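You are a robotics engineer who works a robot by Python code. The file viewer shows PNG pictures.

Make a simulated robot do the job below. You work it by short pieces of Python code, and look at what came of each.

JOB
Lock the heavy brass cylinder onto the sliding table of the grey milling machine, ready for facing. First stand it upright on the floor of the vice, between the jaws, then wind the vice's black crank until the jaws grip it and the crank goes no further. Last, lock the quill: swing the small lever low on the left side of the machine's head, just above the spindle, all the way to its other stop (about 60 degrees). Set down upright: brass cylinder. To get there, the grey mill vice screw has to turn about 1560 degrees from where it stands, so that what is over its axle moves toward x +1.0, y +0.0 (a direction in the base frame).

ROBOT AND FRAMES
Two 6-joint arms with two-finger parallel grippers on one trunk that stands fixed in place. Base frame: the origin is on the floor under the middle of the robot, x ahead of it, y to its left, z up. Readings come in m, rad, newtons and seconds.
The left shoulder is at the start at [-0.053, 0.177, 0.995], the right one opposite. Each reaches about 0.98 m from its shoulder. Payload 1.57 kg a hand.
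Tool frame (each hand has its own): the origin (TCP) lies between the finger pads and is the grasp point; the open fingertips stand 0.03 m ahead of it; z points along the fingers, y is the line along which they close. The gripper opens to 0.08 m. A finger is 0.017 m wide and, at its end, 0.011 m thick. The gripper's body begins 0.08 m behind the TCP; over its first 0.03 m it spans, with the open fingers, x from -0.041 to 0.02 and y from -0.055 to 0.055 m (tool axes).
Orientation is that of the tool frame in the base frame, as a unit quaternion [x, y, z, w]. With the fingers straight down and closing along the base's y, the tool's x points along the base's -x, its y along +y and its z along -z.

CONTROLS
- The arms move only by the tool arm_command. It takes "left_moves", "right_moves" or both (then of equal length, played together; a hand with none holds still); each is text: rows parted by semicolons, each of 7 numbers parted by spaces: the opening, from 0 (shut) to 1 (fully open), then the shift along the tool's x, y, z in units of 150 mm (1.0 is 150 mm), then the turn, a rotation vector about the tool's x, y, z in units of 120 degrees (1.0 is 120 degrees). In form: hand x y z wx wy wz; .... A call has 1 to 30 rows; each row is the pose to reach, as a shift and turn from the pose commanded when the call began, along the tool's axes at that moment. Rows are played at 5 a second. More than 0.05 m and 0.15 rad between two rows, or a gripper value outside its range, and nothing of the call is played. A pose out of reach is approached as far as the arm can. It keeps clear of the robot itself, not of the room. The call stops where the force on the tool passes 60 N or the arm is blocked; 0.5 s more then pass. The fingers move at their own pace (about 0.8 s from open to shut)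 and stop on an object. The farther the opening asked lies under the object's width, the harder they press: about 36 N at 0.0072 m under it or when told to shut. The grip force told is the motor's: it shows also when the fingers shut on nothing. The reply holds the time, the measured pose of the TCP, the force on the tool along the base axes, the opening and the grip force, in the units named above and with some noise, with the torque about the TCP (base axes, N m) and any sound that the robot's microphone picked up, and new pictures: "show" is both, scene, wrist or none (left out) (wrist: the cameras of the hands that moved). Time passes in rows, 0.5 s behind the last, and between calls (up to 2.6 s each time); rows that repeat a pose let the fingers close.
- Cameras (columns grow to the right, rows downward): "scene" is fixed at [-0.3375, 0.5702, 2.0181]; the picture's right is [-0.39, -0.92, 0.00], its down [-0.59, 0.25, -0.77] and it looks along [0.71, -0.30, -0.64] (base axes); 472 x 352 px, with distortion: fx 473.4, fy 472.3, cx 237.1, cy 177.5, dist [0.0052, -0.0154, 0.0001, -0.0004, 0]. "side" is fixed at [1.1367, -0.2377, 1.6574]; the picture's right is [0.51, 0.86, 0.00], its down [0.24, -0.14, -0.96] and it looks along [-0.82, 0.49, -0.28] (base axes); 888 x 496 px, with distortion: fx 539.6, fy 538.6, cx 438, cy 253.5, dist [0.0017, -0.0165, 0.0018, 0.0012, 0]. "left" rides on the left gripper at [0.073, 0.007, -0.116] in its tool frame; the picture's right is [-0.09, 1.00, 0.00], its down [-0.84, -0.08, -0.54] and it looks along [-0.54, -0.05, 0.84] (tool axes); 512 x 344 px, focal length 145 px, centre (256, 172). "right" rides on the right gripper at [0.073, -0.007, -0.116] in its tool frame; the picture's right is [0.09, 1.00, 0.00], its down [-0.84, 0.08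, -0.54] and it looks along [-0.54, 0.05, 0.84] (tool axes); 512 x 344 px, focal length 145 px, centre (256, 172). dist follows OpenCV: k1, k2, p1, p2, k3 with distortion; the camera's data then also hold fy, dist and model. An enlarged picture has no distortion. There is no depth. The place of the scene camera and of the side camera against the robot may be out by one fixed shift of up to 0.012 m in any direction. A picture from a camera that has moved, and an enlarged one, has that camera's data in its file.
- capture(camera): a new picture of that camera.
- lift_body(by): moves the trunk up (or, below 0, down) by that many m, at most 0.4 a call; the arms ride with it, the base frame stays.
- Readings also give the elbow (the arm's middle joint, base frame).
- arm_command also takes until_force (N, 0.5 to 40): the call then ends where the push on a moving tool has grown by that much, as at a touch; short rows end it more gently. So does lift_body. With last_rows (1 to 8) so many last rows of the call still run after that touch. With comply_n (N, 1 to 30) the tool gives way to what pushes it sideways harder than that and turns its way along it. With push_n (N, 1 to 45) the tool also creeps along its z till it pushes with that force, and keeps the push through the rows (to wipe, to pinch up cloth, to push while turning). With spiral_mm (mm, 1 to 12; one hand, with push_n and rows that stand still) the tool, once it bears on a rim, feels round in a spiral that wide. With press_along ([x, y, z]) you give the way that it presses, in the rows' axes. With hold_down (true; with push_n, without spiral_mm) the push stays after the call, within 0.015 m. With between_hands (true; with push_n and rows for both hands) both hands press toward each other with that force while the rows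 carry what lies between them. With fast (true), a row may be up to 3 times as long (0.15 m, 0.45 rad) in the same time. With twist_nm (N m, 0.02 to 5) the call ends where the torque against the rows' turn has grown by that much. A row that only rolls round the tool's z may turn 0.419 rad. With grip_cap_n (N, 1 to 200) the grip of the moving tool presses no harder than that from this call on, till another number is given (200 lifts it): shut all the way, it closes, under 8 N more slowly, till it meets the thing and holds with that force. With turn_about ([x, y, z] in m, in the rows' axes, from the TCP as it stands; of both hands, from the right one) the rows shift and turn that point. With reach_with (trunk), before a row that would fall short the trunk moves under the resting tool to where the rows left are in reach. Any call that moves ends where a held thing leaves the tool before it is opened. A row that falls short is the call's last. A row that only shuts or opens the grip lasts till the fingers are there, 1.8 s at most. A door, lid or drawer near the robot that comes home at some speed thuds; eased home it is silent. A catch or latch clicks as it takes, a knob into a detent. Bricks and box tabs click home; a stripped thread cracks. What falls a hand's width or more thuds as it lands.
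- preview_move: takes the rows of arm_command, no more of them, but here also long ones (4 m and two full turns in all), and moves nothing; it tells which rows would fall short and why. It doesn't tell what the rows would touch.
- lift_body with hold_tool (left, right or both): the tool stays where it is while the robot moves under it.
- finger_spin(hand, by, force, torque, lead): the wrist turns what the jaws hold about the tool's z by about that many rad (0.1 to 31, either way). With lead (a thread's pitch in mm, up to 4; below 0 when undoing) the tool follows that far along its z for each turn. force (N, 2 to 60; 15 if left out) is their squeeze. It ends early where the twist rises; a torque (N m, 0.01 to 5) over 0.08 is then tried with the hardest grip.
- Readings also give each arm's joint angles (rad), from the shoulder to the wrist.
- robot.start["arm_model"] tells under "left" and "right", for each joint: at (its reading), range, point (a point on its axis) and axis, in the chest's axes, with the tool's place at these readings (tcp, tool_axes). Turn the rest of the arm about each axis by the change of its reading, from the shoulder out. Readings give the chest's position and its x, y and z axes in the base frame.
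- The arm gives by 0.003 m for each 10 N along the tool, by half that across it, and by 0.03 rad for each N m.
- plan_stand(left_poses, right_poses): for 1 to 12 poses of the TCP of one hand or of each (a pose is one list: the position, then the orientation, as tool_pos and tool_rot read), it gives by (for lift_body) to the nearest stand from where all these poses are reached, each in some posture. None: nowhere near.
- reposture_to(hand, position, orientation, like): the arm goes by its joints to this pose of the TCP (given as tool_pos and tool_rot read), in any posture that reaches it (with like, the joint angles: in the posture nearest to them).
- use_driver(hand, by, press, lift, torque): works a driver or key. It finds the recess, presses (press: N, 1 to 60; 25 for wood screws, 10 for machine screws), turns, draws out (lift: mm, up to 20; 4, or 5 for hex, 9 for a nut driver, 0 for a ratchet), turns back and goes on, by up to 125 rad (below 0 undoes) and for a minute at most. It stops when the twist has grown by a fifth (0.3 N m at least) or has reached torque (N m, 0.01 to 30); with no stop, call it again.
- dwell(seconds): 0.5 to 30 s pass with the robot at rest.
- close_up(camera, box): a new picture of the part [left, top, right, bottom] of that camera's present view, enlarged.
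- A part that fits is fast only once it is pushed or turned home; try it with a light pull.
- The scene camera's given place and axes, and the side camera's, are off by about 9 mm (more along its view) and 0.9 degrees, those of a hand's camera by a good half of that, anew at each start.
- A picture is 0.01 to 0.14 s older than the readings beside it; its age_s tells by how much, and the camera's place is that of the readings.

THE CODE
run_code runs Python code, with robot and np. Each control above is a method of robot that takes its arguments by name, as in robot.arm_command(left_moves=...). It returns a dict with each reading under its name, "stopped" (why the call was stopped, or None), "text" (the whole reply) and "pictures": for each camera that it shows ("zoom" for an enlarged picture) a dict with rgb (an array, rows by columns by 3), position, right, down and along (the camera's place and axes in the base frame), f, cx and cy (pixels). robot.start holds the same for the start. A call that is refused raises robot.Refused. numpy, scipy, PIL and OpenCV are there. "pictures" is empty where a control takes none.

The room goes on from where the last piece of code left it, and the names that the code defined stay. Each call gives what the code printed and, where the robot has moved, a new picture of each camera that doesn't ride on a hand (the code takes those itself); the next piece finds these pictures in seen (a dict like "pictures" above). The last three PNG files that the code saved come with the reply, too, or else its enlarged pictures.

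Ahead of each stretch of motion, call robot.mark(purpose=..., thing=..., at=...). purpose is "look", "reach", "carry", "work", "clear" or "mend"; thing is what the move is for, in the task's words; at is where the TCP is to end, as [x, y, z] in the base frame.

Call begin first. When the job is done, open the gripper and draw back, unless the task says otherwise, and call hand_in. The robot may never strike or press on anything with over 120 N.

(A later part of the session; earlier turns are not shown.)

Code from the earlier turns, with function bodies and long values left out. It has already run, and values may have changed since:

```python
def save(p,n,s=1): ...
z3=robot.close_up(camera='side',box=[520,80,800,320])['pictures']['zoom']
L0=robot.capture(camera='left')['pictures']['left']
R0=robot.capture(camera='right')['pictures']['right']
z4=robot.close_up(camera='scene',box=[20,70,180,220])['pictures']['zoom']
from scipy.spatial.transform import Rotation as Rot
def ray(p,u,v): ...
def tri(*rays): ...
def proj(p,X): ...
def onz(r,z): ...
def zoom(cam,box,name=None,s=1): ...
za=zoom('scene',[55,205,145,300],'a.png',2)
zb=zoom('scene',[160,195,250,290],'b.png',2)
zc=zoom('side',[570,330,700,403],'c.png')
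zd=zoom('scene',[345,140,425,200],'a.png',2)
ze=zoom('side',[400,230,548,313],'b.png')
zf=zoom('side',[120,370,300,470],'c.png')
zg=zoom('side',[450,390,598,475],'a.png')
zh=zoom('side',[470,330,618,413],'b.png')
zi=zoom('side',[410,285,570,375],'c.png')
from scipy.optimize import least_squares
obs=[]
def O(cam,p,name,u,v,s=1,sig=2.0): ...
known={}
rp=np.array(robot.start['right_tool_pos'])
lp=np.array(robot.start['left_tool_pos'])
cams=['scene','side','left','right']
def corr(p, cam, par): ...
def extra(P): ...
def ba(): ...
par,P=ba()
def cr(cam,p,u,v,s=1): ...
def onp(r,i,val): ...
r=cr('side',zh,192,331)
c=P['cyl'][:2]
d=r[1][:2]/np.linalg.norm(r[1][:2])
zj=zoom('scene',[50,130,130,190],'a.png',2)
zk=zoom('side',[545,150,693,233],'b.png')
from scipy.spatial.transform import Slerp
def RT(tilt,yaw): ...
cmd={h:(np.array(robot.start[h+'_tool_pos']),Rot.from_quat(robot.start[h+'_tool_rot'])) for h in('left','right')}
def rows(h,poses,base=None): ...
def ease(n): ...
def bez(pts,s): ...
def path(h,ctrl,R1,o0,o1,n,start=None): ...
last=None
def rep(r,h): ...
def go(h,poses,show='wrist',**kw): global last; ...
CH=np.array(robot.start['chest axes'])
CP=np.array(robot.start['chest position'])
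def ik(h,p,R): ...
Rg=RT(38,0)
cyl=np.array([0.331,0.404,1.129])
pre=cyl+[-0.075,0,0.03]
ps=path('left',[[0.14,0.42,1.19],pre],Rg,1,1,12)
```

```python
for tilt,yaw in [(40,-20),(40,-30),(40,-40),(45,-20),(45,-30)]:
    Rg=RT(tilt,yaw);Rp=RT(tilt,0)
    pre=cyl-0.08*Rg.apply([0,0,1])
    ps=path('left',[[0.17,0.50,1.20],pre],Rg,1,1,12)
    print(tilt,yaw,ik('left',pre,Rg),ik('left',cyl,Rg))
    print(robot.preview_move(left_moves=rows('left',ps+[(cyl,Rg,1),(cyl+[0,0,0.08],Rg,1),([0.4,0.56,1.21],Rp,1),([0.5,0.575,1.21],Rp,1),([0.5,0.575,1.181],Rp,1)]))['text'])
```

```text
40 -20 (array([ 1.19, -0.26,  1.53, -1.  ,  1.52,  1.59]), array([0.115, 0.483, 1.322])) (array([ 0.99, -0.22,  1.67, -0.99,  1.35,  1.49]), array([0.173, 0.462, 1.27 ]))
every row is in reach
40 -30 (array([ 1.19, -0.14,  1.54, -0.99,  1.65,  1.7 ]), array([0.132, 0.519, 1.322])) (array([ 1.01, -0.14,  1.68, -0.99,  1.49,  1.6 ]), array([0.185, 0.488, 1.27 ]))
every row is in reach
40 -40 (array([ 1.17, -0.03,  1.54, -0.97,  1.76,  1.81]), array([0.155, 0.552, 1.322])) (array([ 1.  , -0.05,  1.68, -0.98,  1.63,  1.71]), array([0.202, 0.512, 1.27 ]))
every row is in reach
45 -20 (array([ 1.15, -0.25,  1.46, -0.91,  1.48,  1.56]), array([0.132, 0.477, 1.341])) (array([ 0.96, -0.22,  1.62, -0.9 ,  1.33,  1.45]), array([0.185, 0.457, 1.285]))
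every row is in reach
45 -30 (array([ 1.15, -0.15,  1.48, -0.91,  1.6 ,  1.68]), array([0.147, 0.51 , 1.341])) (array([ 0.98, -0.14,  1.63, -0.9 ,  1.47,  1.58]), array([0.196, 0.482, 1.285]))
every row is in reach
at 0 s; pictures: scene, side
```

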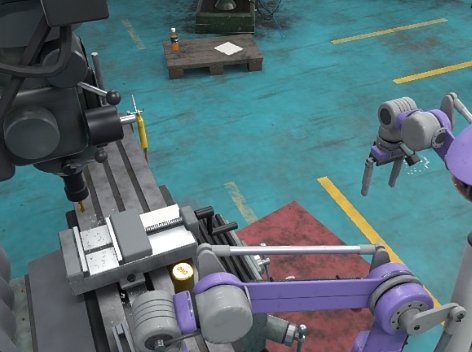

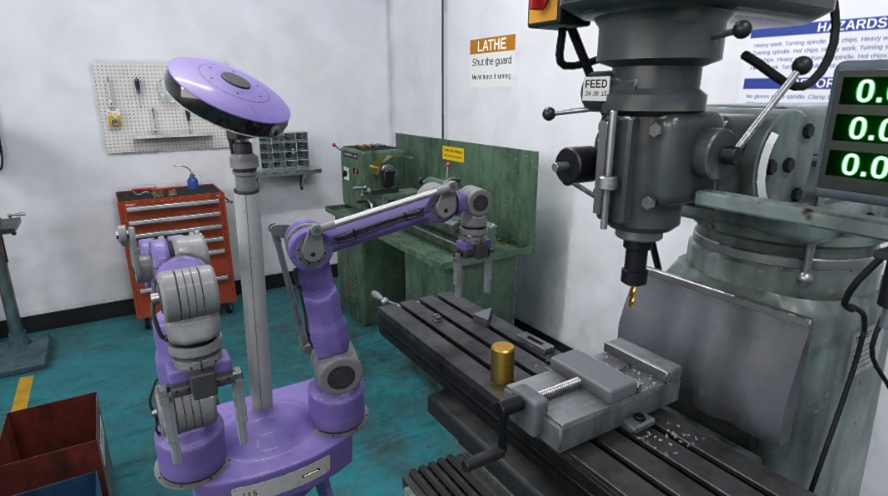

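```python
Rg=RT(36,-25);Rp=RT(36,0)
pre=cyl-0.075*Rg.apply([0,0,1])
ps=path('left',[[0.18,0.48,1.205],pre],Rg,1,1,13)
print(robot.preview_move(left_moves=rows('left',ps+[(cyl,Rg,1)]))['text'])
robot.mark(purpose='reach',thing='brass cylinder',at=cyl.tolist())
r=go('left',ps)
L1=r['pictures']['left'];save(L1,'l.png',2)
zm=zoom('left',[170,90,370,290],'a.png',2)
```

```text
every row is in reach
t 3.1 stopped None pos [0.2758, 0.4311, 1.1732] rot [0.192, 0.87, -0.098, 0.443] F [-0.6, 0.1, 0.3] T [0.06, 0.03, 0.03] w 0.08 g 0.1 q [1.213, -0.195, 0.0, 1.6, 1.072, 1.606, -1.656] []
at 3 s; pictures: scene, side, l.png, a.png
```

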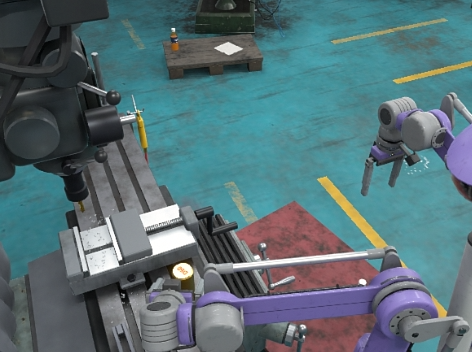

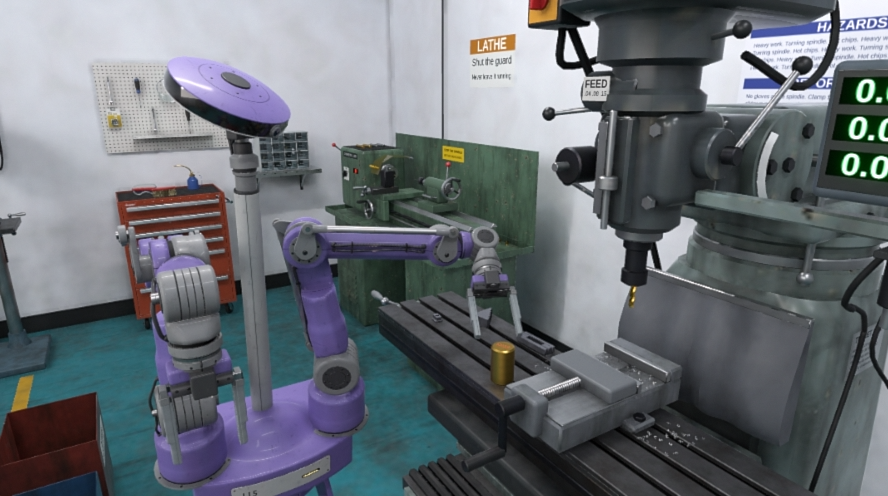

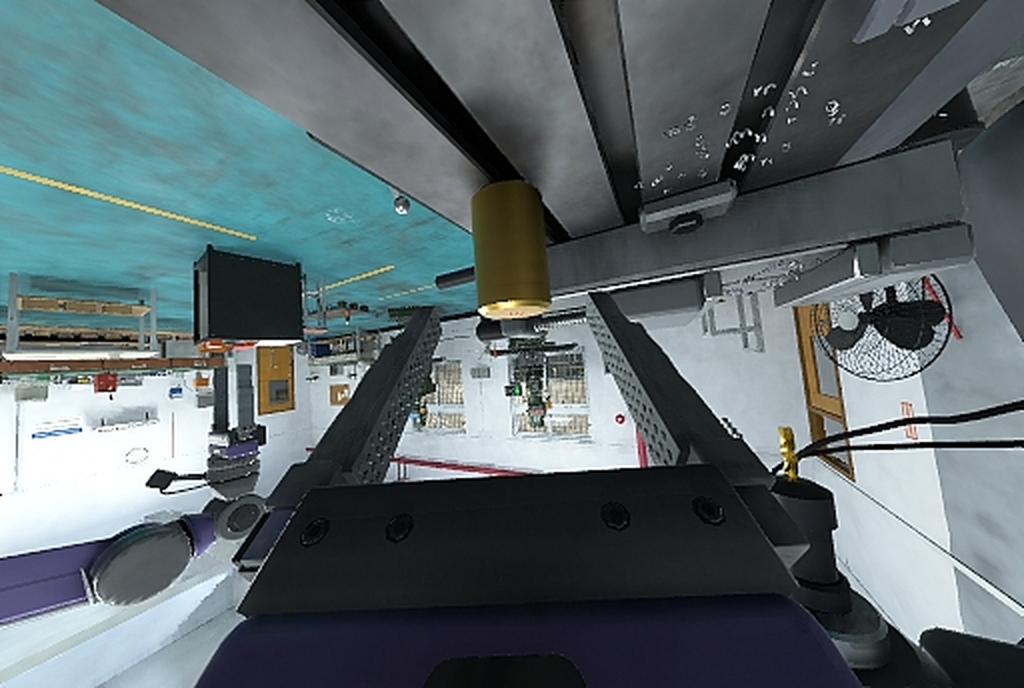

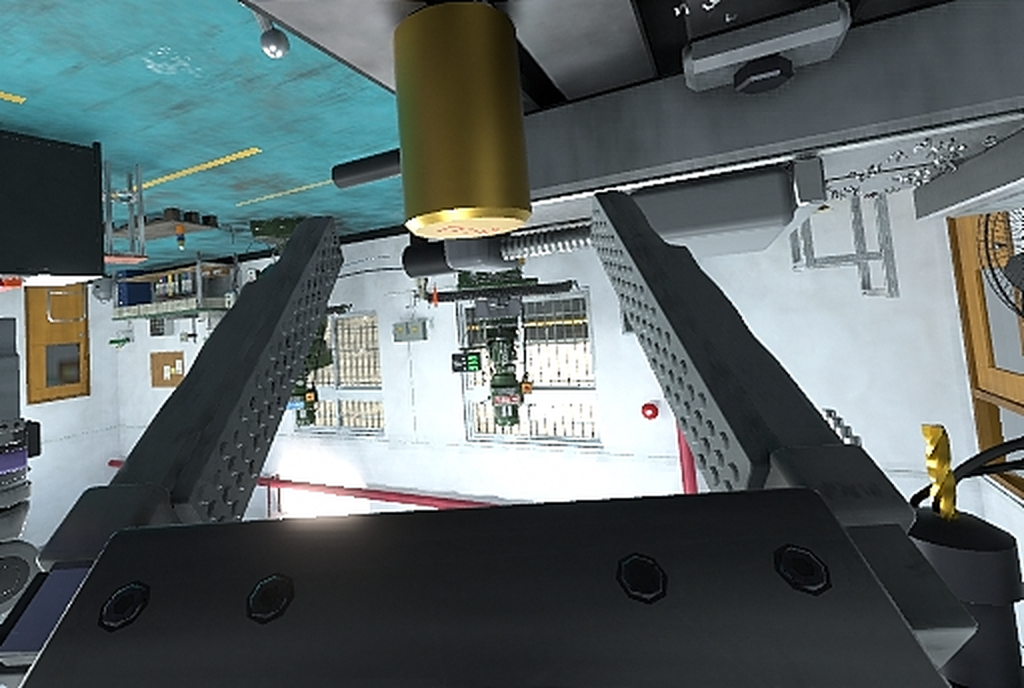

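```python
for n in ('cyl','cut','han','hub','J+'): print(n,(proj(corr(zm,'left',par),P[n])+.5)*2-.5)
Rm=Rot.from_quat(r['left_tool_rot']);pm=np.array(r['left_tool_pos'])
for sx in(1,-1):
  for sy in (1,-1): print(sx,sy,(proj(corr(zm,'left',par),pm+Rm.apply([sx*.0085,sy*.04,.03]))+.5)*2-.5)
O('left',zm,'cyl',469,229,2,1.0);O('left',zm,'cut',932,425,2,1.0);O('left',zm,'han',334,177,2,1.0);O('left',zm,'J+',917,218,2,1.0)
par,P=ba()
```

```text
cyl [466.3552 229.8617]
cut [924.7928 419.4512]
han [340.3042 176.3132]
hub [411.0802 259.0623]
J+ [915.2689 221.0913]
1 1 [591.241 194.249]
1 -1 [338.4417 216.2149]
-1 1 [588.9697 242.2936]
-1 -1 [350.0023 261.9259]
scene [ 0.0083  0.0049 -0.0148 -0.0114  0.0094  0.0056]
side [-0.0034  0.003  -0.0028 -0.0032  0.0049  0.0058]
left [-0.0004 -0.0009  0.0021  0.0013  0.0069  0.004 ]
right [-0.0011  0.0004  0.0014  0.0006 -0.0035  0.0015]
A [0.5743 0.3409 1.1228] [0.0014 0.0019 0.0016]
B [0.4246 0.3412 1.1229] [0.0015 0.0017 0.0015]
C [0.4244 0.6044 1.1229] [0.0017 0.0023 0.0016]
D [0.574  0.6026 1.1228] [0.0016 0.0026 0.0017]
J+ [0.5755 0.6069 1.1448] [0.0014 0.0023 0.0017]
J- [0.4221 0.6071 1.1448] [0.0017 0.0023 0.0017]
S- [0.491  0.6029 1.1229] [0.0016 0.0024 0.0016]
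ball [0.3467 0.4832 1.6186] [0.0036 0.0032 0.0016]
cut [0.4993 0.5812 1.2581] [0.0021 0.0022 0.0018]
cyl [0.3297 0.4059 1.1487] [0.0016 0.0016 0.0012]
han [0.4996 0.1945 1.0513] [0.0014 0.0015 0.0015]
hub [0.4982 0.2659 1.1352] [0.0016 0.0017 0.0015]
s1 [0.0495 0.5261 1.0941] [0.0016 0.0014 0.0014]
s2 [0.0404 0.59   1.0941] [0.0021 0.0019 0.0017]
s3 [0.1014 0.5338 1.094 ] [0.0015 0.0014 0.0014]
shaft [0.4126 0.4433 1.5282] [0.0035 0.0031 0.002 ]
tn [-0.0076  0.4487  1.0856] [0.0018 0.0012 0.0014]
[('left', 'han', [1.5, -0.2])]
at 3 s; pictures: none, as the robot has not moved
```

```python
cyl=np.array([0.330,0.4055,1.128])
robot.mark(purpose='reach',thing='brass cylinder',at=cyl.tolist())
ps=path('left',[cyl],Rg,1,0.85,6)+[(cyl,Rg,0)]
r=go('left',ps)
save(r['pictures']['left'],'l.png',2)
zoom('side',[440,300,588,395],'a.png');zoom('scene',[140,240,220,300],'b.png',2);
```

```text
t 5.5 stopped None pos [0.3291, 0.4057, 1.1262] rot [0.192, 0.87, -0.099, 0.443] F [-0.7, 0.1, 0.6] T [0.0, 0.11, -0.08] w 0.0495 g 36.2 q [1.031, -0.169, 0.0, 1.728, 1.068, 1.449, -1.571] []
at 6 s; pictures: scene, side, l.png, a.png, b.png
```

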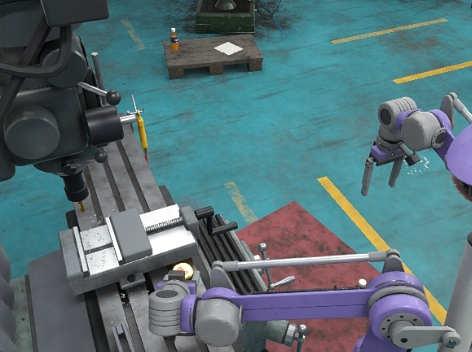

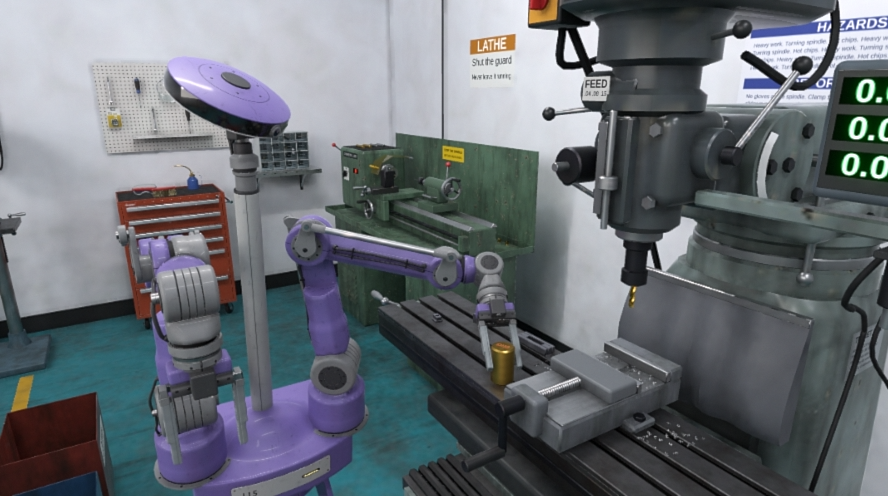

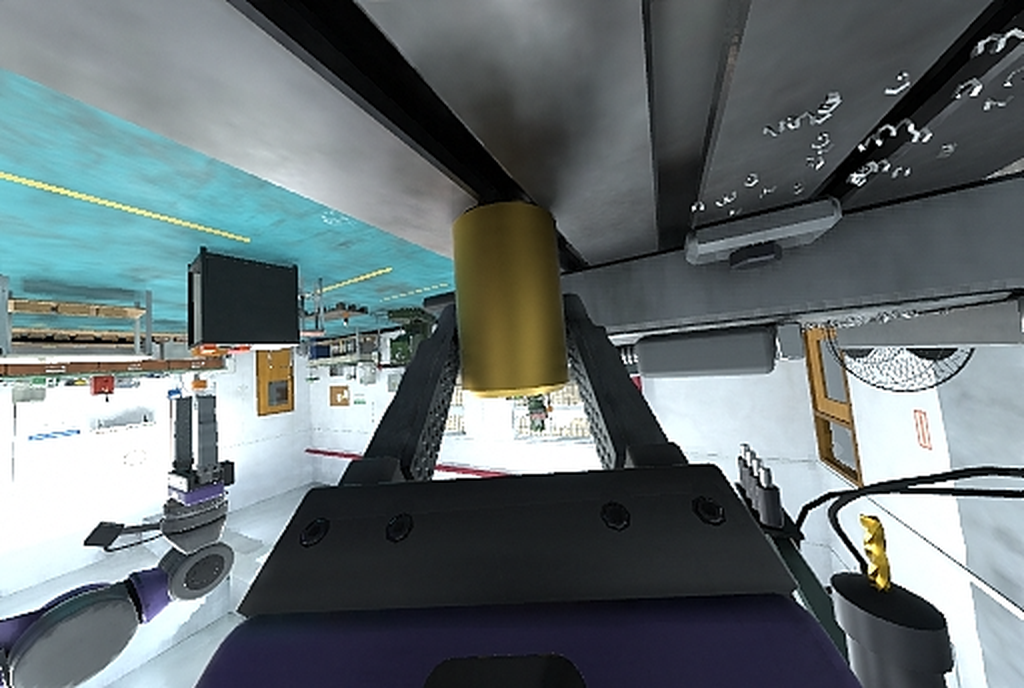

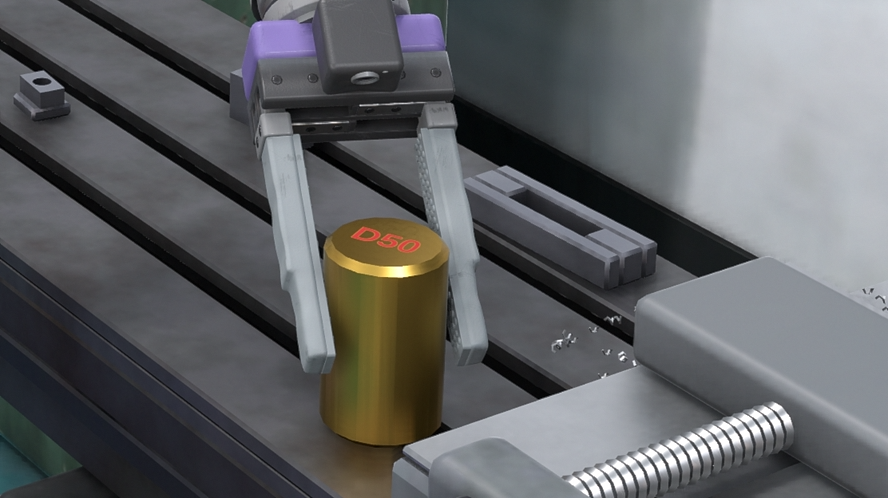

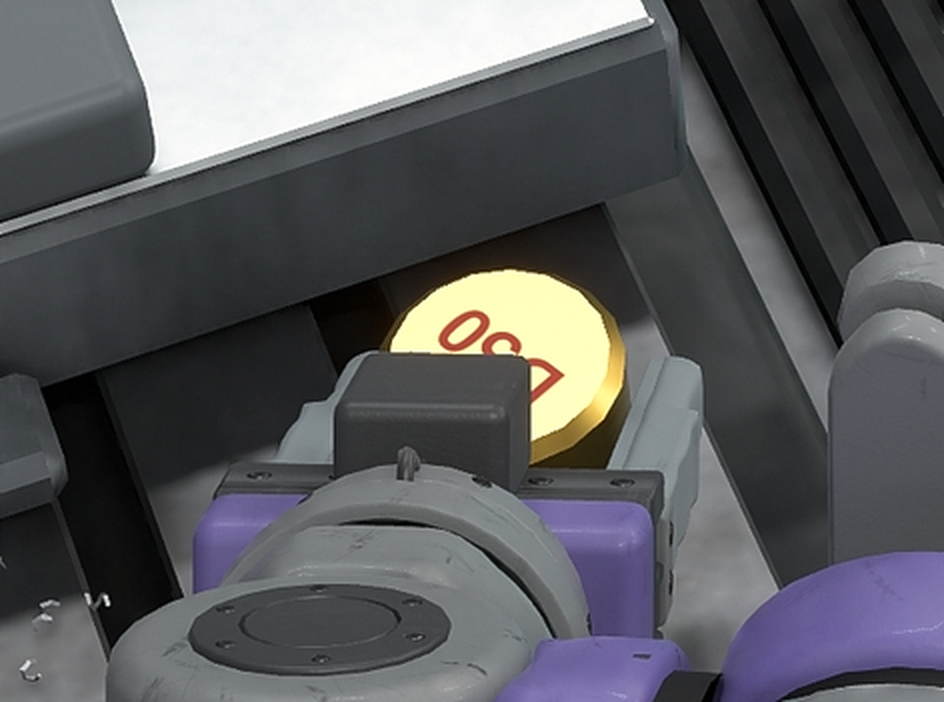

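```python
ps=path('left',[[0.33,0.4055,1.24],[0.335,0.56,1.215],[0.41,0.575,1.225],[0.497,0.573,1.197]],Rp,0,0,20)
for p,_,_ in ps: print(p,end='')
print(robot.preview_move(left_moves=rows('left',ps))['text'])
robot.mark(purpose='carry',thing='brass cylinder',at=[0.4995,0.577,1.178])
r=go('left',ps)
L2=r['pictures']['left'];zn=zoom('left',[170,70,370,270],'l.png',2)
zo=zoom('side',[560,300,708,400],'a.png');zp=zoom('scene',[55,195,145,280],'b.png',2);
```

```text
[0.33   0.4055 1.1307][0.33   0.406  1.1385][0.3301 0.4081 1.1501][0.3305 0.413  1.1639][0.3314 0.4219 1.178 ][0.3333 0.4353 1.191 ][0.3368 0.453  1.2017][0.3426 0.4736 1.2095][0.351  0.4954 1.2146][0.3623 0.5163 1.2172][0.3765 0.5346 1.2178][0.3932 0.5493 1.217 ][0.4114 0.5599 1.2152][0.4301 0.5668 1.2125][0.4483 0.5706 1.2093][0.4646 0.5724 1.2058][0.4783 0.5731 1.2025][0.4885 0.5731 1.1996][0.4949 0.573  1.1977][0.497 0.573 1.197]every row is in reach
t 10.5 stopped None pos [0.4972, 0.5745, 1.1975] rot [0.0, 0.892, 0.001, 0.452] F [-0.5, -0.1, -13.1] T [0.02, 0.0, -0.02] w 0.0495 g 35.7 q [0.888, 0.291, 0.0, 1.405, 0.963, 0.979, -1.203] []
at 10 s; pictures: scene, side, l.png, a.png, b.png
```

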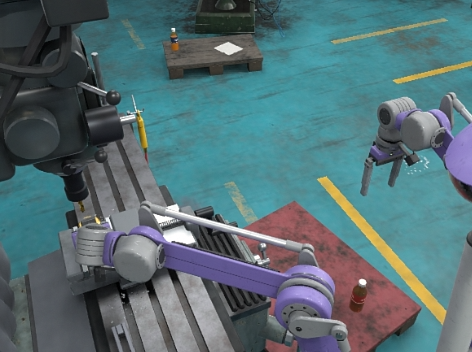

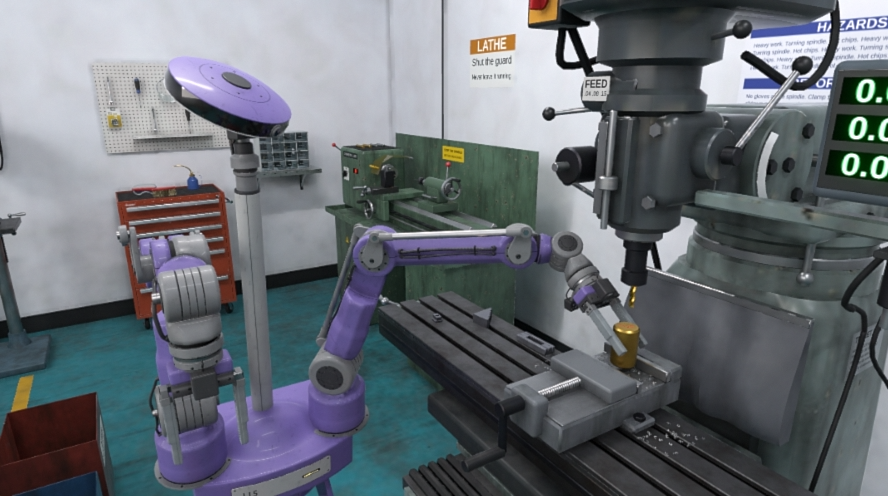

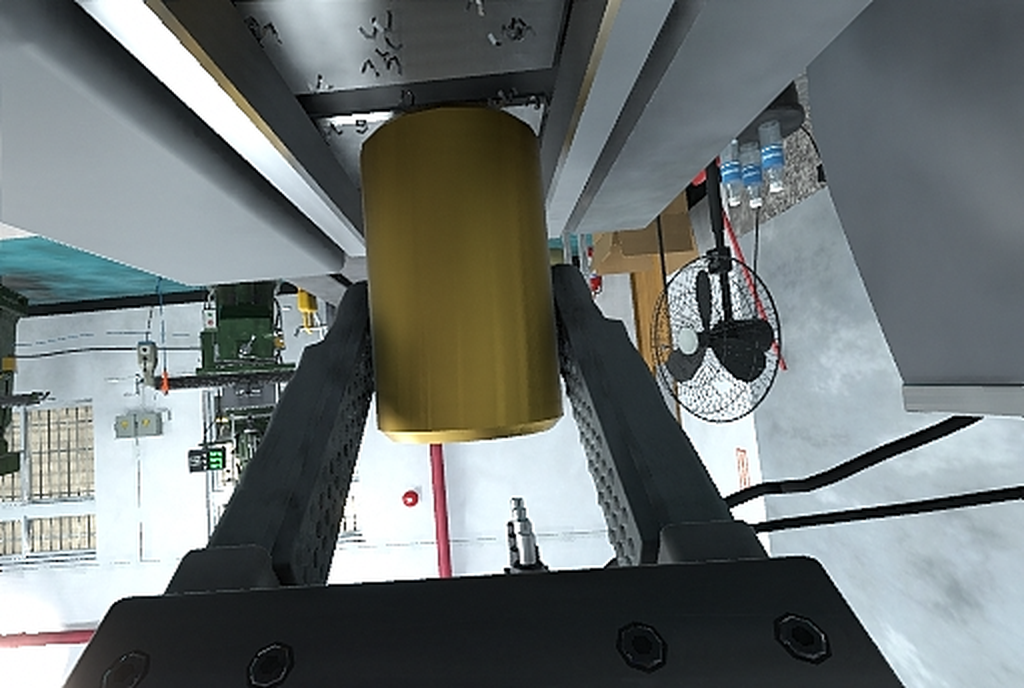

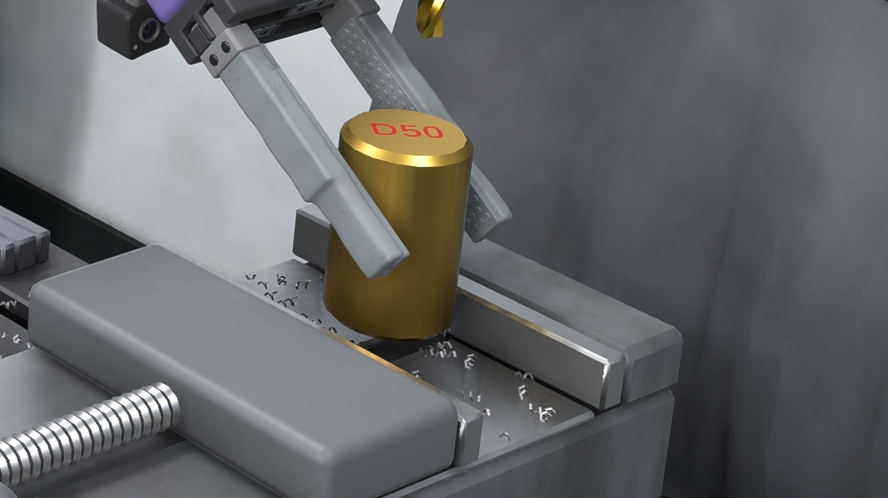

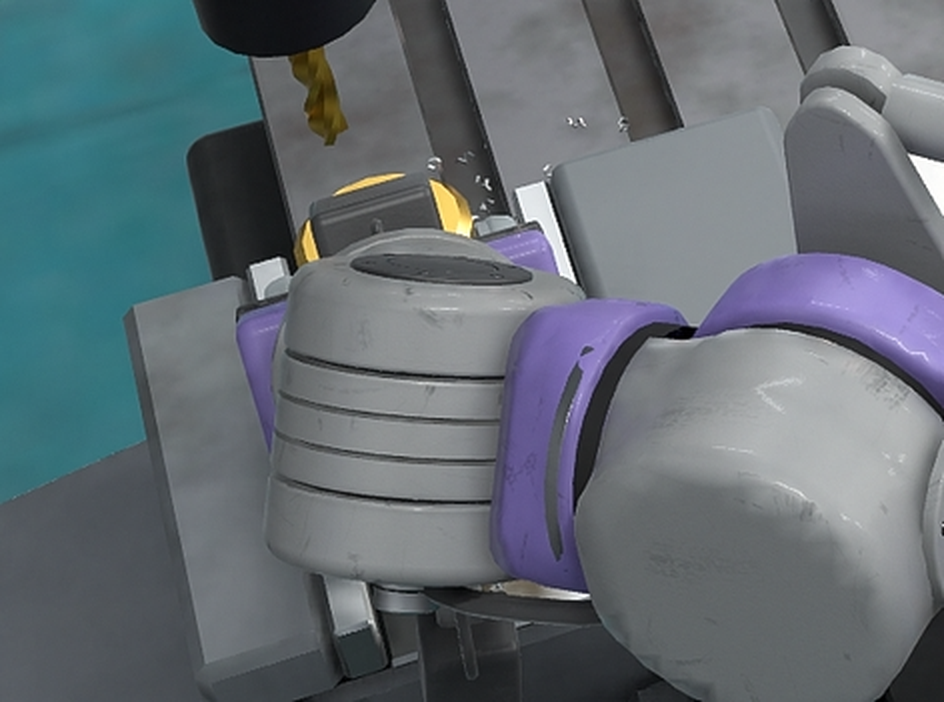

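```python
print('fixed top edge',onz(cr('left',zn,606,0,2),1.144),onz(cr('left',zn,553,190,2),1.144))
print('moving top edge',onz(cr('left',zn,165,0,2),1.144),onz(cr('left',zn,360,230,2),1.144))
print('slot near',onz(cr('left',zn,299,95,2),1.123),onz(cr('left',zn,552,68,2),1.123),'far',onz(cr('left',zn,315,119,2),1.123))
print('cyl sides',[onp(cr('left',zn,u,v,2),0,0.495) for u,v in[(361,155),(540,142),(378,428),(563,415)]])
print('cyl top',onz(cr('side',zo,407,131),1.1975+0.0225))
```

```text
fixed top edge [0.4423 0.6061 1.144 ] [0.5248 0.6081 1.144 ]
moving top edge [0.4323 0.538  1.144 ] [0.5469 0.538  1.144 ]
slot near [0.4924 0.5366 1.123 ] [0.4924 0.6055 1.123 ] far [0.505  0.5367 1.123 ]
cyl sides [array([0.495 , 0.552 , 1.1403]), array([0.495 , 0.6009, 1.1417]), array([0.495 , 0.5515, 1.2149]), array([0.495 , 0.6004, 1.2152])]
cyl top [0.5014 0.5712 1.22  ]
at 10 s; pictures: none, as the robot has not moved
```

```python
ps=[(np.array([0.498,0.575,1.192]),Rp,0),(np.array([0.498,0.5758,1.187]),Rp,0)]+[(np.array([0.498,0.5758,z]),Rp,0) for z in (1.183,1.180,1.178,1.176,1.174,1.172,1.170)]
r=go('left',ps,until_force=10)
print(r['text'])
zn2=zoom('left',[170,70,370,270],'l.png',2)
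zo=zoom('side',[560,300,708,400],'a.png');
```

```text
t 12.2 stopped stopped in row 6 (left hand): the force on the tool changed by as much as was asked; the commanded pose now lies on the row's line, as far along as the tool got pos [0.4981, 0.5751, 1.1812] rot [-0.001, 0.891, 0.0, 0.455] F [-0.2, -0.5, -10.8] T [-0.01, 0.02, 0.01] w 0.0495 g 36.4 q [0.888, 0.291, 0.0, 1.457, 0.972, 0.977, -1.206] []
time: 12.2
left_tool_pos: [0.4981, 0.5751, 1.1812]
left_tool_rot: [-0.001, 0.891, 0.0, 0.455]
left_contact_force: [-0.2, -0.5, -10.8]
left_torque: [-0.01, 0.02, 0.01]
left_width: 0.0495
left_grasp_force: 36.4
left_joint angles: [0.888, 0.291, 0.0, 1.457, 0.972, 0.977, -1.206]
left_elbow: [0.0543, 0.2528, 1.3116]
right_tool_pos: [0.38, -0.1748, 1.1803]
right_tool_rot: [0.0, 1.0, 0.0, 0.001]
right_contact_force: [-0.6, 0.5, 0.1]
right_torque: [0.01, 0.02, -0.01]
right_width: 0.0801
right_grasp_force: 0.1
right_joint angles: [0.0, -0.063, 0.0, 1.183, 0.0, 1.431, 0.0]
right_elbow: [-0.0283, -0.1761, 1.337]
left joints allow a turn about the tool's z of: [1.745, -4.189]
trunk travel left (down, up): [-0.278, 0.05]
chest position: [-0.0818, -0.0, 0.9993]
chest axes: [[0.9901, -0.0001, -0.1401], [0.0, 1.0, -0.0007], [0.1401, 0.0006, 0.9901]]
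stopped in row 6 (left hand): the force on the tool changed by as much as was asked; the commanded pose now lies on the row's line, as far along as the tool got
at 12 s; pictures: scene, side, l.png, a.png
```

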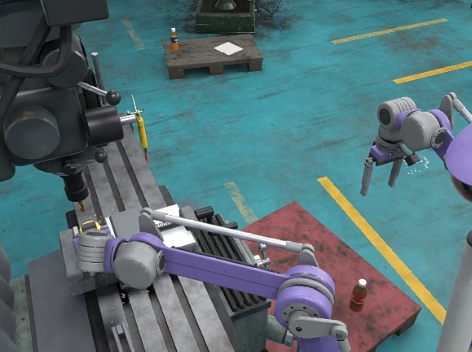

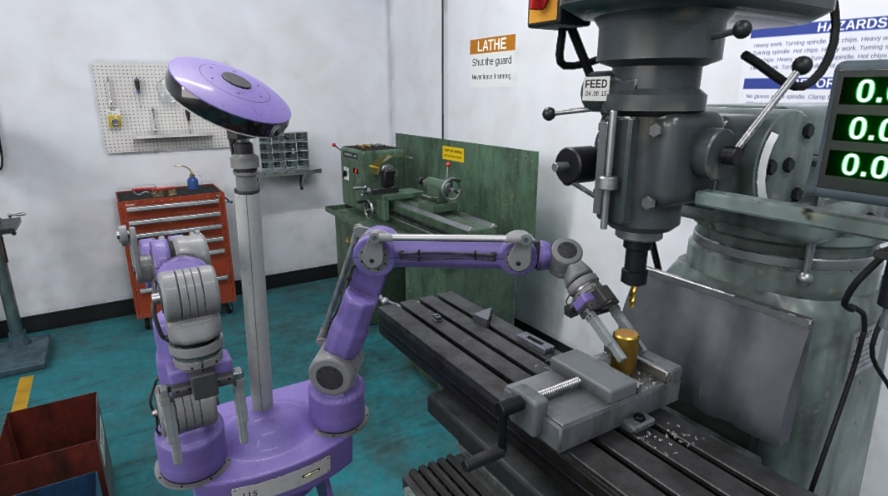

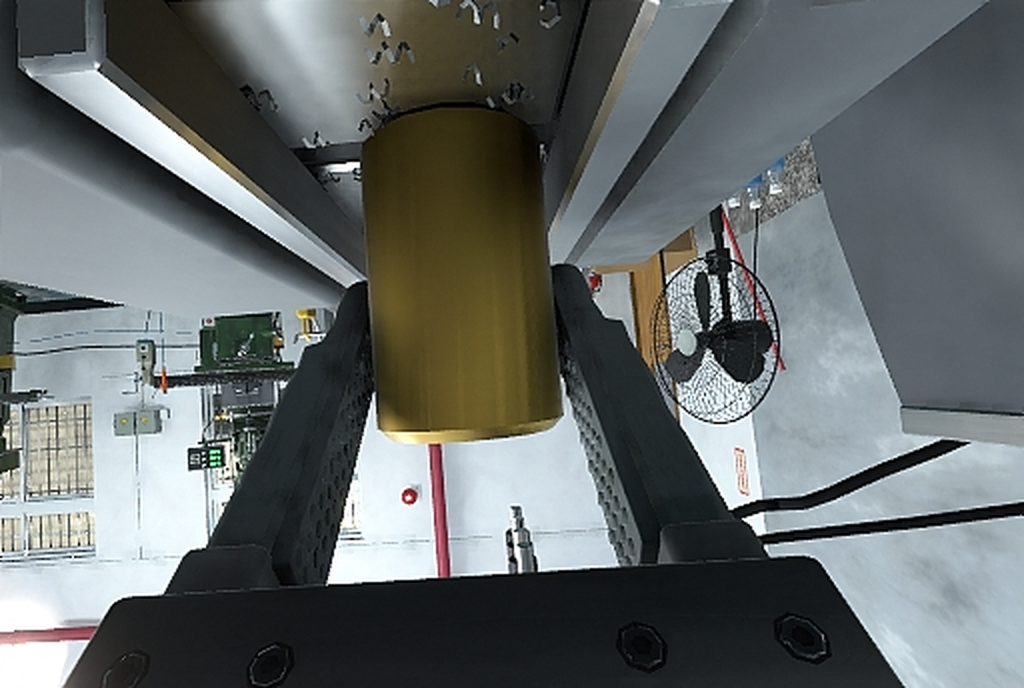

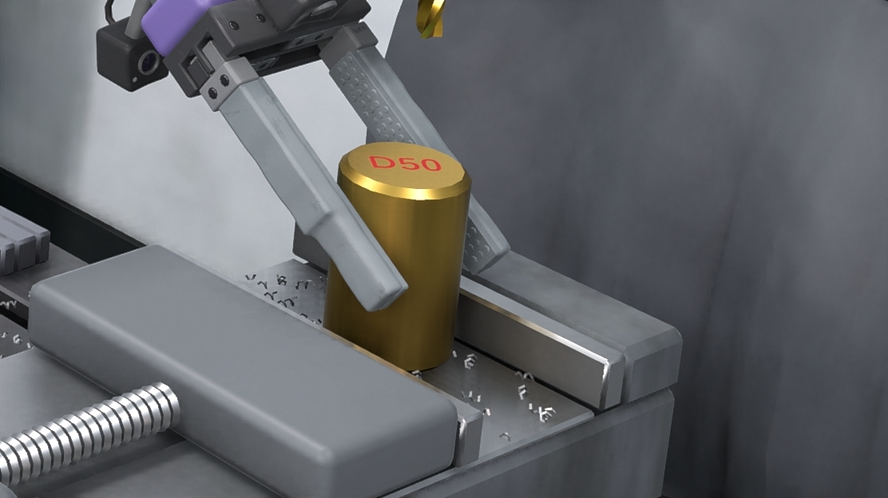

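```python
rh=cr('scene',zj,230,468,2);rb=cr('scene',zj,598,308,2);rr=cr('scene',zj,211,408,2)
for x in (0.36,0.38,0.39,0.40,0.41,0.42,0.43): print(x,onp(rh,0,x),onp(rb,0,x),onp(rr,0,x),np.linalg.norm(onp(rb,0,x)-rb[0])*40/zj['f']*(rb[1]@zj['along'])**1.5)
print('head bottom', [onp(cr('side',z3,u,v),1,y) for u,v,y in [(400,302,0.581),(485,290,0.63)]])
print('boss',[onp(cr('scene',z4,158,320,2),0,x) for x in (0.34,0.36,0.38)])
```

```text
0.36 [0.36   0.5812 1.486 ] [0.36   0.5229 1.4989] [0.36   0.5814 1.4979] 0.012143573687771959
0.38 [0.38   0.5816 1.471 ] [0.38   0.5217 1.4842] [0.38   0.5817 1.4831] 0.012483680261478418
0.39 [0.39   0.5817 1.4634] [0.39   0.521  1.4768] [0.39   0.5819 1.4758] 0.012653733548331646
0.4 [0.4    0.5819 1.4559] [0.4    0.5204 1.4695] [0.4    0.5821 1.4684] 0.012823786835184876
0.41 [0.41   0.5821 1.4484] [0.41   0.5198 1.4621] [0.41   0.5823 1.461 ] 0.012993840122038108
0.42 [0.42   0.5823 1.4408] [0.42   0.5191 1.4548] [0.42   0.5825 1.4537] 0.013163893408891335
0.43 [0.43   0.5825 1.4333] [0.43   0.5185 1.4474] [0.43   0.5826 1.4463] 0.013333946695744567
head bottom [array([0.4992, 0.581 , 1.4206]), array([0.5483, 0.63  , 1.4351])]
boss [array([0.34  , 0.6203, 1.5798]), array([0.36  , 0.6218, 1.567 ]), array([0.38  , 0.6233, 1.5542])]
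at 12 s; pictures: none, as the robot has not moved
```

```python
cmd['left']=(np.array([0.498,0.5758,1.181]),Rp)
p1=np.array([0.498,0.5758,1.1795])
Rw=RT(12,0);pw=np.array([0.31,0.54,1.31])
ps=[(p1,Rp,0),(p1,Rp,0.92)]+path('left',[[0.42,0.5758,1.215],[0.34,0.565,1.24],pw],Rw,0.92,0.92,13,start=(p1,Rp))
print(robot.preview_move(left_moves=rows('left',ps))['text'])
robot.mark(purpose='clear',thing='brass cylinder',at=pw.tolist())
r=go('left',ps)
L3=r['pictures']['left'];save(L3,'l.png',2)
zo=zoom('side',[560,300,708,400],'a.png');zp=zoom('scene',[55,195,145,280],'b.png',2);
```

```text
every row is in reach
t 16.4 stopped None pos [0.3093, 0.5394, 1.3101] rot [0.002, 0.778, 0.001, 0.629] F [0.0, 0.1, 0.2] T [-0.01, 0.01, 0.0] w 0.0733 g 0.1 q [1.312, -0.112, 0.0, 1.456, 1.497, 1.314, -1.557] []
at 16 s; pictures: scene, side, l.png, a.png, b.png
```

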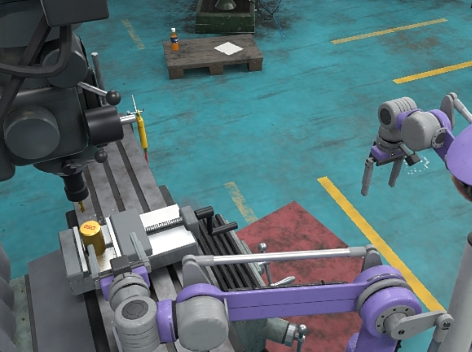

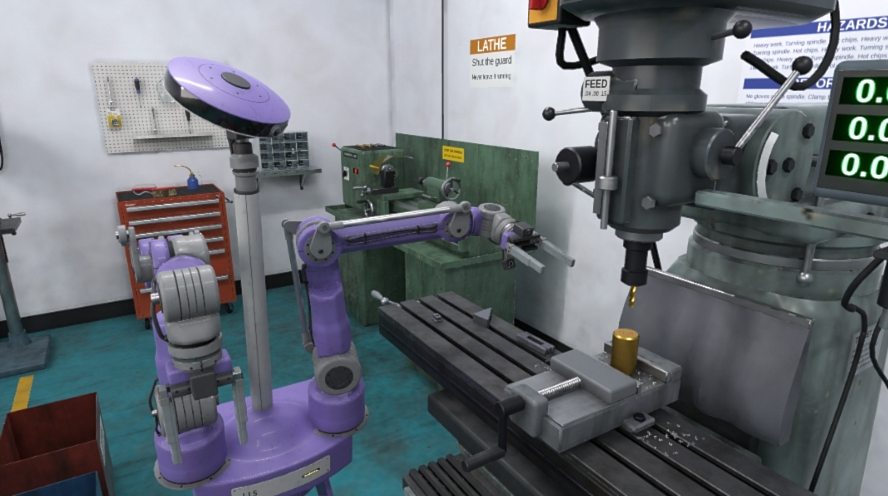

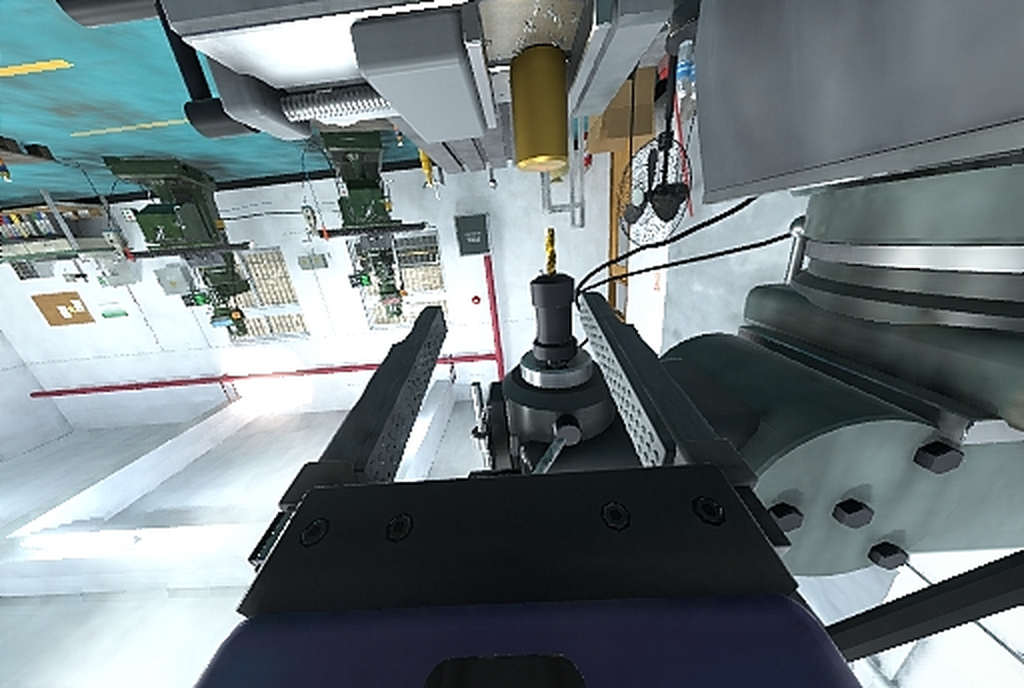

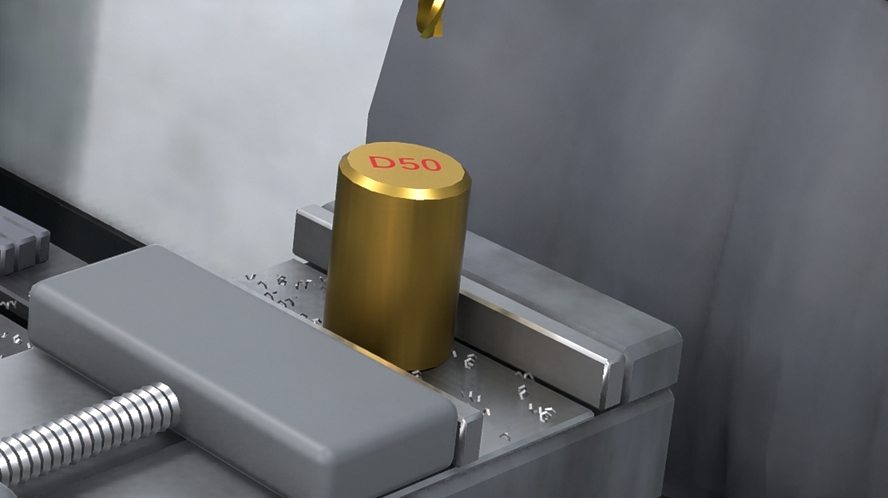

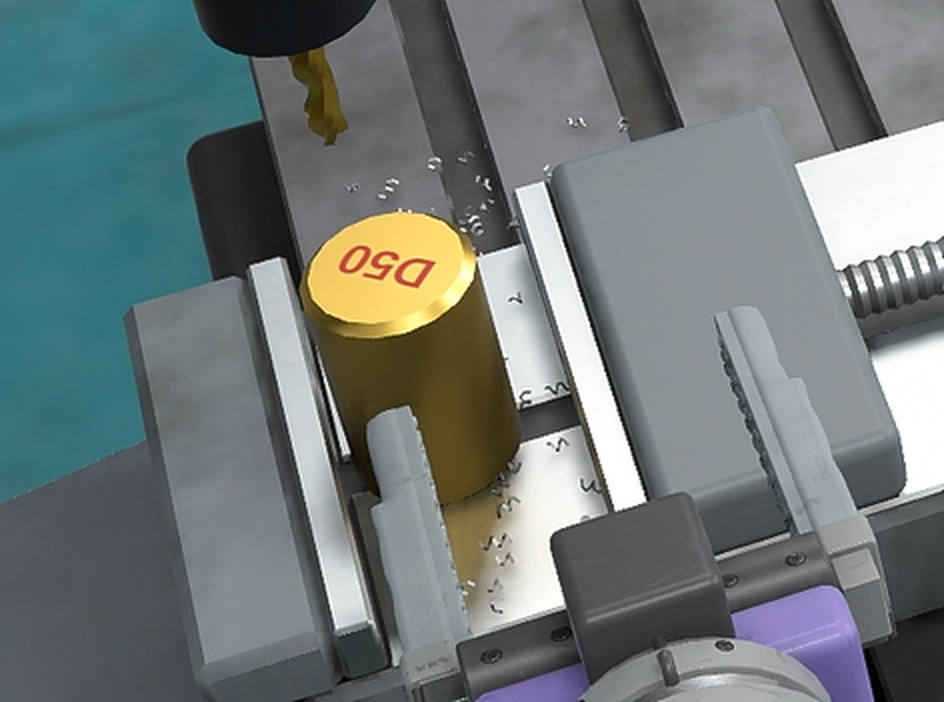

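```python
zq=zoom('left',[0,0,170,100],'a.png',2)
zr=zoom('left',[225,165,335,245],'b.png',2)
zs=zoom('left',[200,10,350,150],'c.png',2)
```

```text
at 16 s; pictures: a.png, b.png, c.png
```

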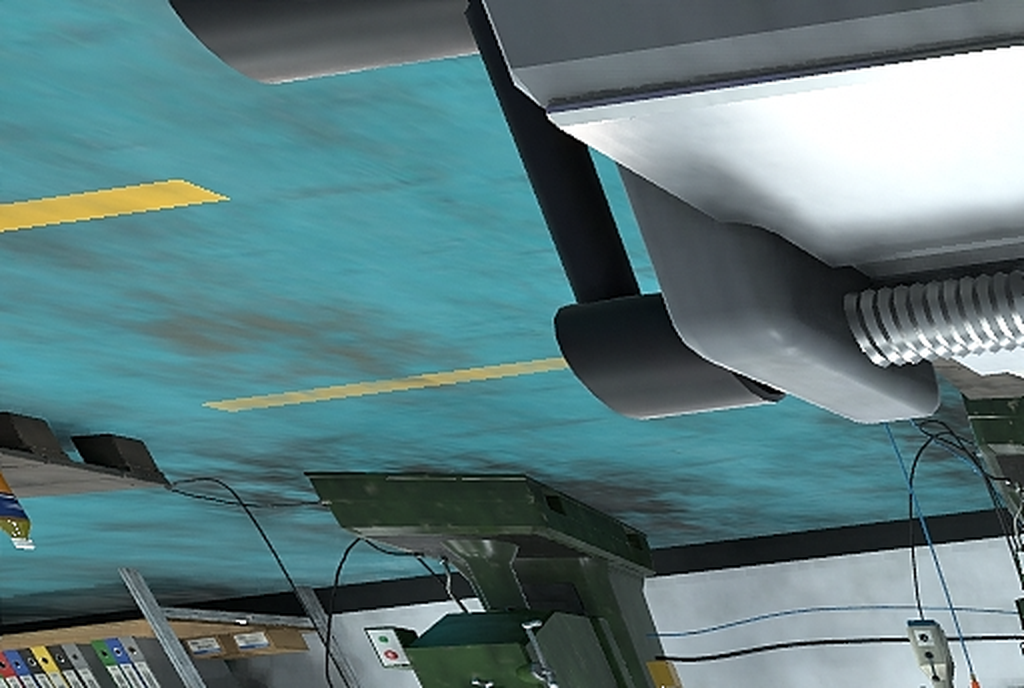

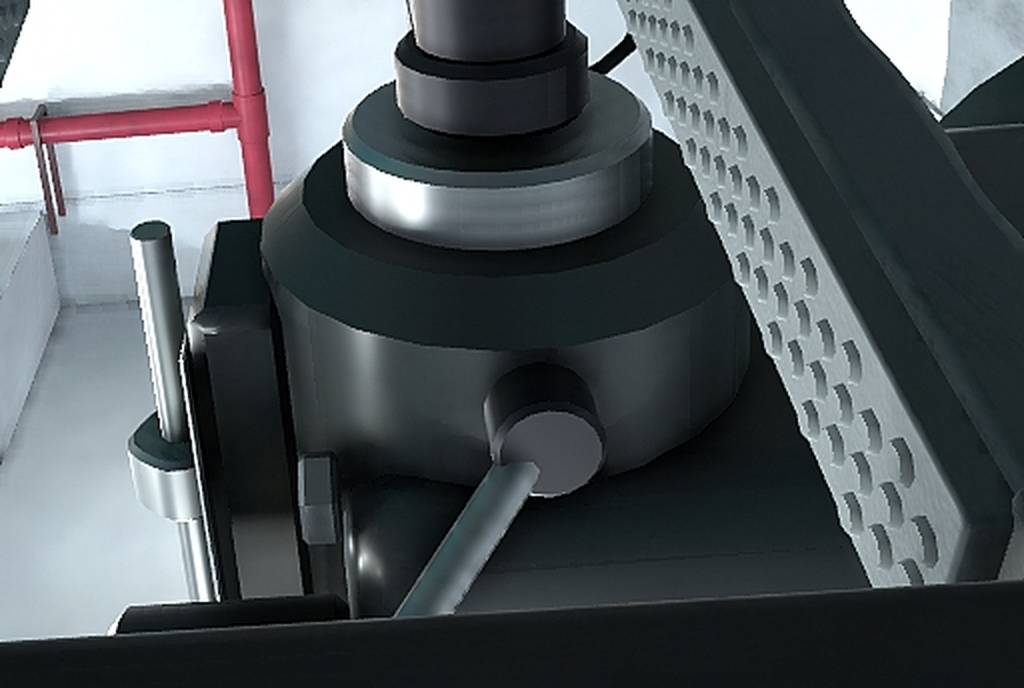

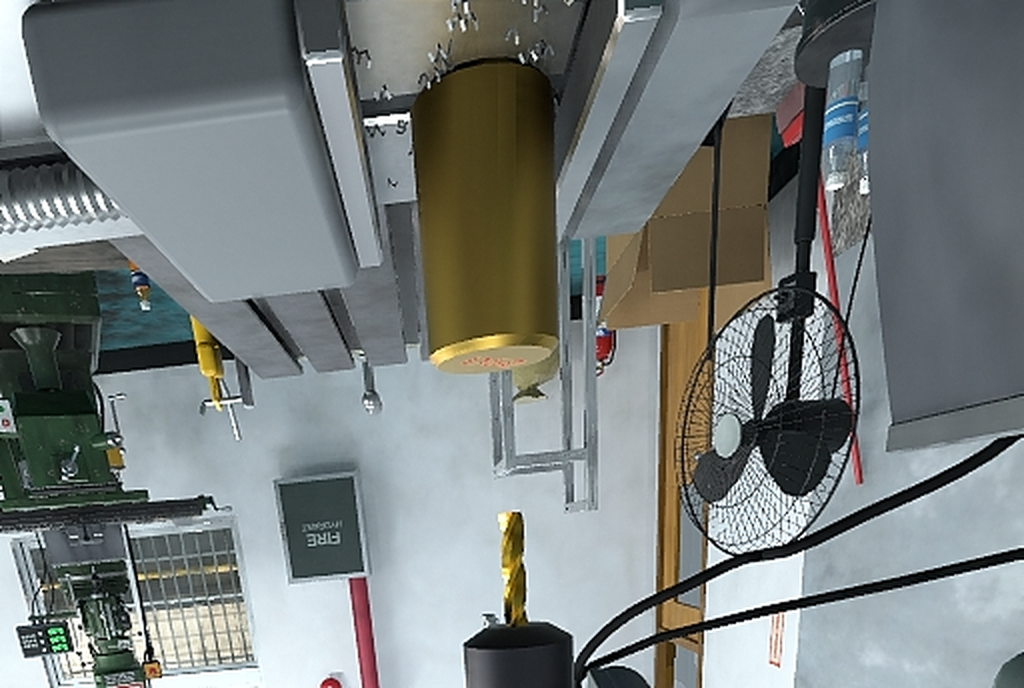

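```python
O('left',zq,'hub',601,362,2,3);O('left',zq,'B',550,120,2,3)
O('left',zs,'cut',510,513,2,1.5);O('left',zs,'cyl2',494,360,2,1.5);O('side',zo,'cyl2',405,164);O('scene',zp,'cyl2',387,266,2)
O('left',zs,'J-',625,20,2,2)
O('left',zr,'qh',552,453,2,2);O('scene',zj,'qh',230,468,2,1.5)
O('left',zr,'rod',150,231,2,2);O('side',zk,'rod',352,469,1,2)
par,P=ba()
def RC(beta,g):
    b,g=np.radians([beta,g]);z=np.array([np.cos(g)*np.sin(b),np.cos(b),-np.sin(g)*np.sin(b)]);y=-np.array([np.sin(g),0,np.cos(g)])
    return Rot.from_matrix(np.array([np.cross(y,z),y,z]).T)
Rc=RC(55,45);zc_=Rc.apply([0,0,1])
C=np.array([0.4992,0.223,1.1355]);RAD=0.0845
def circ(a): a=np.radians(a);return C+RAD*np.array([-np.sin(a),0,-np.cos(a)])
for a in range(0,360,45): print(a,ik('right',circ(a),Rc))
pre=circ(0)-0.07*zc_
ps=path('right',[[0.40,0.06,1.16],pre],Rc,1,0.6,22)
print(robot.preview_move(right_moves=rows('right',ps))['text'])
print(robot.preview_move(right_moves=rows('right',ps[3::3]+[(circ(a),Rc,0.6) for a in range(0,361,20)]))['text'])
```

```text
scene [ 0.0135  0.002  -0.0174 -0.0133  0.0051  0.0072]
side [-0.0033 -0.0006 -0.0039 -0.0057  0.0047  0.0032]
left [0.     0.0002 0.0007 0.0049 0.0073 0.0068]
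right [-0.001   0.0005  0.0009  0.0005 -0.0025  0.002 ]
A [0.5745 0.342  1.1238] [0.0013 0.0014 0.0013]
B [0.4247 0.342  1.1238] [0.0012 0.0012 0.0012]
C [0.4244 0.6056 1.1239] [0.0014 0.0017 0.0013]
D [0.5739 0.6044 1.1239] [0.0014 0.0018 0.0014]
J+ [0.5755 0.6084 1.1462] [0.0013 0.0015 0.0014]
J- [0.4225 0.6079 1.1463] [0.0012 0.0013 0.0013]
S- [0.491  0.6043 1.124 ] [0.0014 0.0017 0.0013]
ball [0.3475 0.4814 1.6203] [0.0029 0.0021 0.0013]
cut [0.4994 0.5818 1.2598] [0.002  0.0014 0.0014]
cyl [0.3297 0.4065 1.1492] [0.0013 0.0013 0.0011]
cyl2 [0.4981 0.5773 1.2049] [0.0014 0.0014 0.0014]
han [0.4993 0.1957 1.0512] [0.0014 0.0012 0.0014]
hub [0.4986 0.2667 1.1362] [0.0013 0.0013 0.0013]
qh [0.4134 0.5816 1.448 ] [0.0016 0.0015 0.0015]
rod [0.5039 0.4806 1.4309] [0.0024 0.0018 0.0014]
s1 [0.0494 0.5267 1.094 ] [0.0014 0.0013 0.0014]
s2 [0.0401 0.5907 1.0939] [0.0019 0.0017 0.0016]
s3 [0.1015 0.5343 1.0941] [0.0014 0.0013 0.0013]
shaft [0.4131 0.4422 1.5301] [0.0032 0.0023 0.0018]
tn [-0.0082  0.449   1.0851] [0.0014 0.0011 0.0014]
[('left', 'han', [1.7, 0.3]), ('left', 'J+', [0.2, 1.2])]
0 (array([ 0.6 ,  0.23,  1.87,  0.2 ,  0.53, -1.39]), array([0.372, 0.097, 1.178]))
45 (array([ 0.69,  0.07,  1.85,  0.06,  0.52, -1.23]), array([0.312, 0.097, 1.203]))
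90 (array([ 0.74, -0.03,  1.67, -0.03,  0.52, -1.12]), array([0.287, 0.097, 1.263]))
135 (array([ 0.71,  0.01,  1.47,  0.01,  0.52, -1.18]), array([0.312, 0.097, 1.323]))
180 (array([ 0.63,  0.15,  1.36,  0.15,  0.52, -1.34]), array([0.372, 0.097, 1.347]))
225 (array([ 0.56,  0.3 ,  1.37,  0.27,  0.54, -1.48]), array([0.432, 0.097, 1.323]))
270 (array([ 0.53,  0.37,  1.52,  0.32,  0.55, -1.54]), array([0.456, 0.097, 1.263]))
315 (array([ 0.54,  0.34,  1.73,  0.3 ,  0.54, -1.51]), array([0.432, 0.097, 1.203]))
every row is in reach
every row is in reach
at 16 s; pictures: scene, side
```

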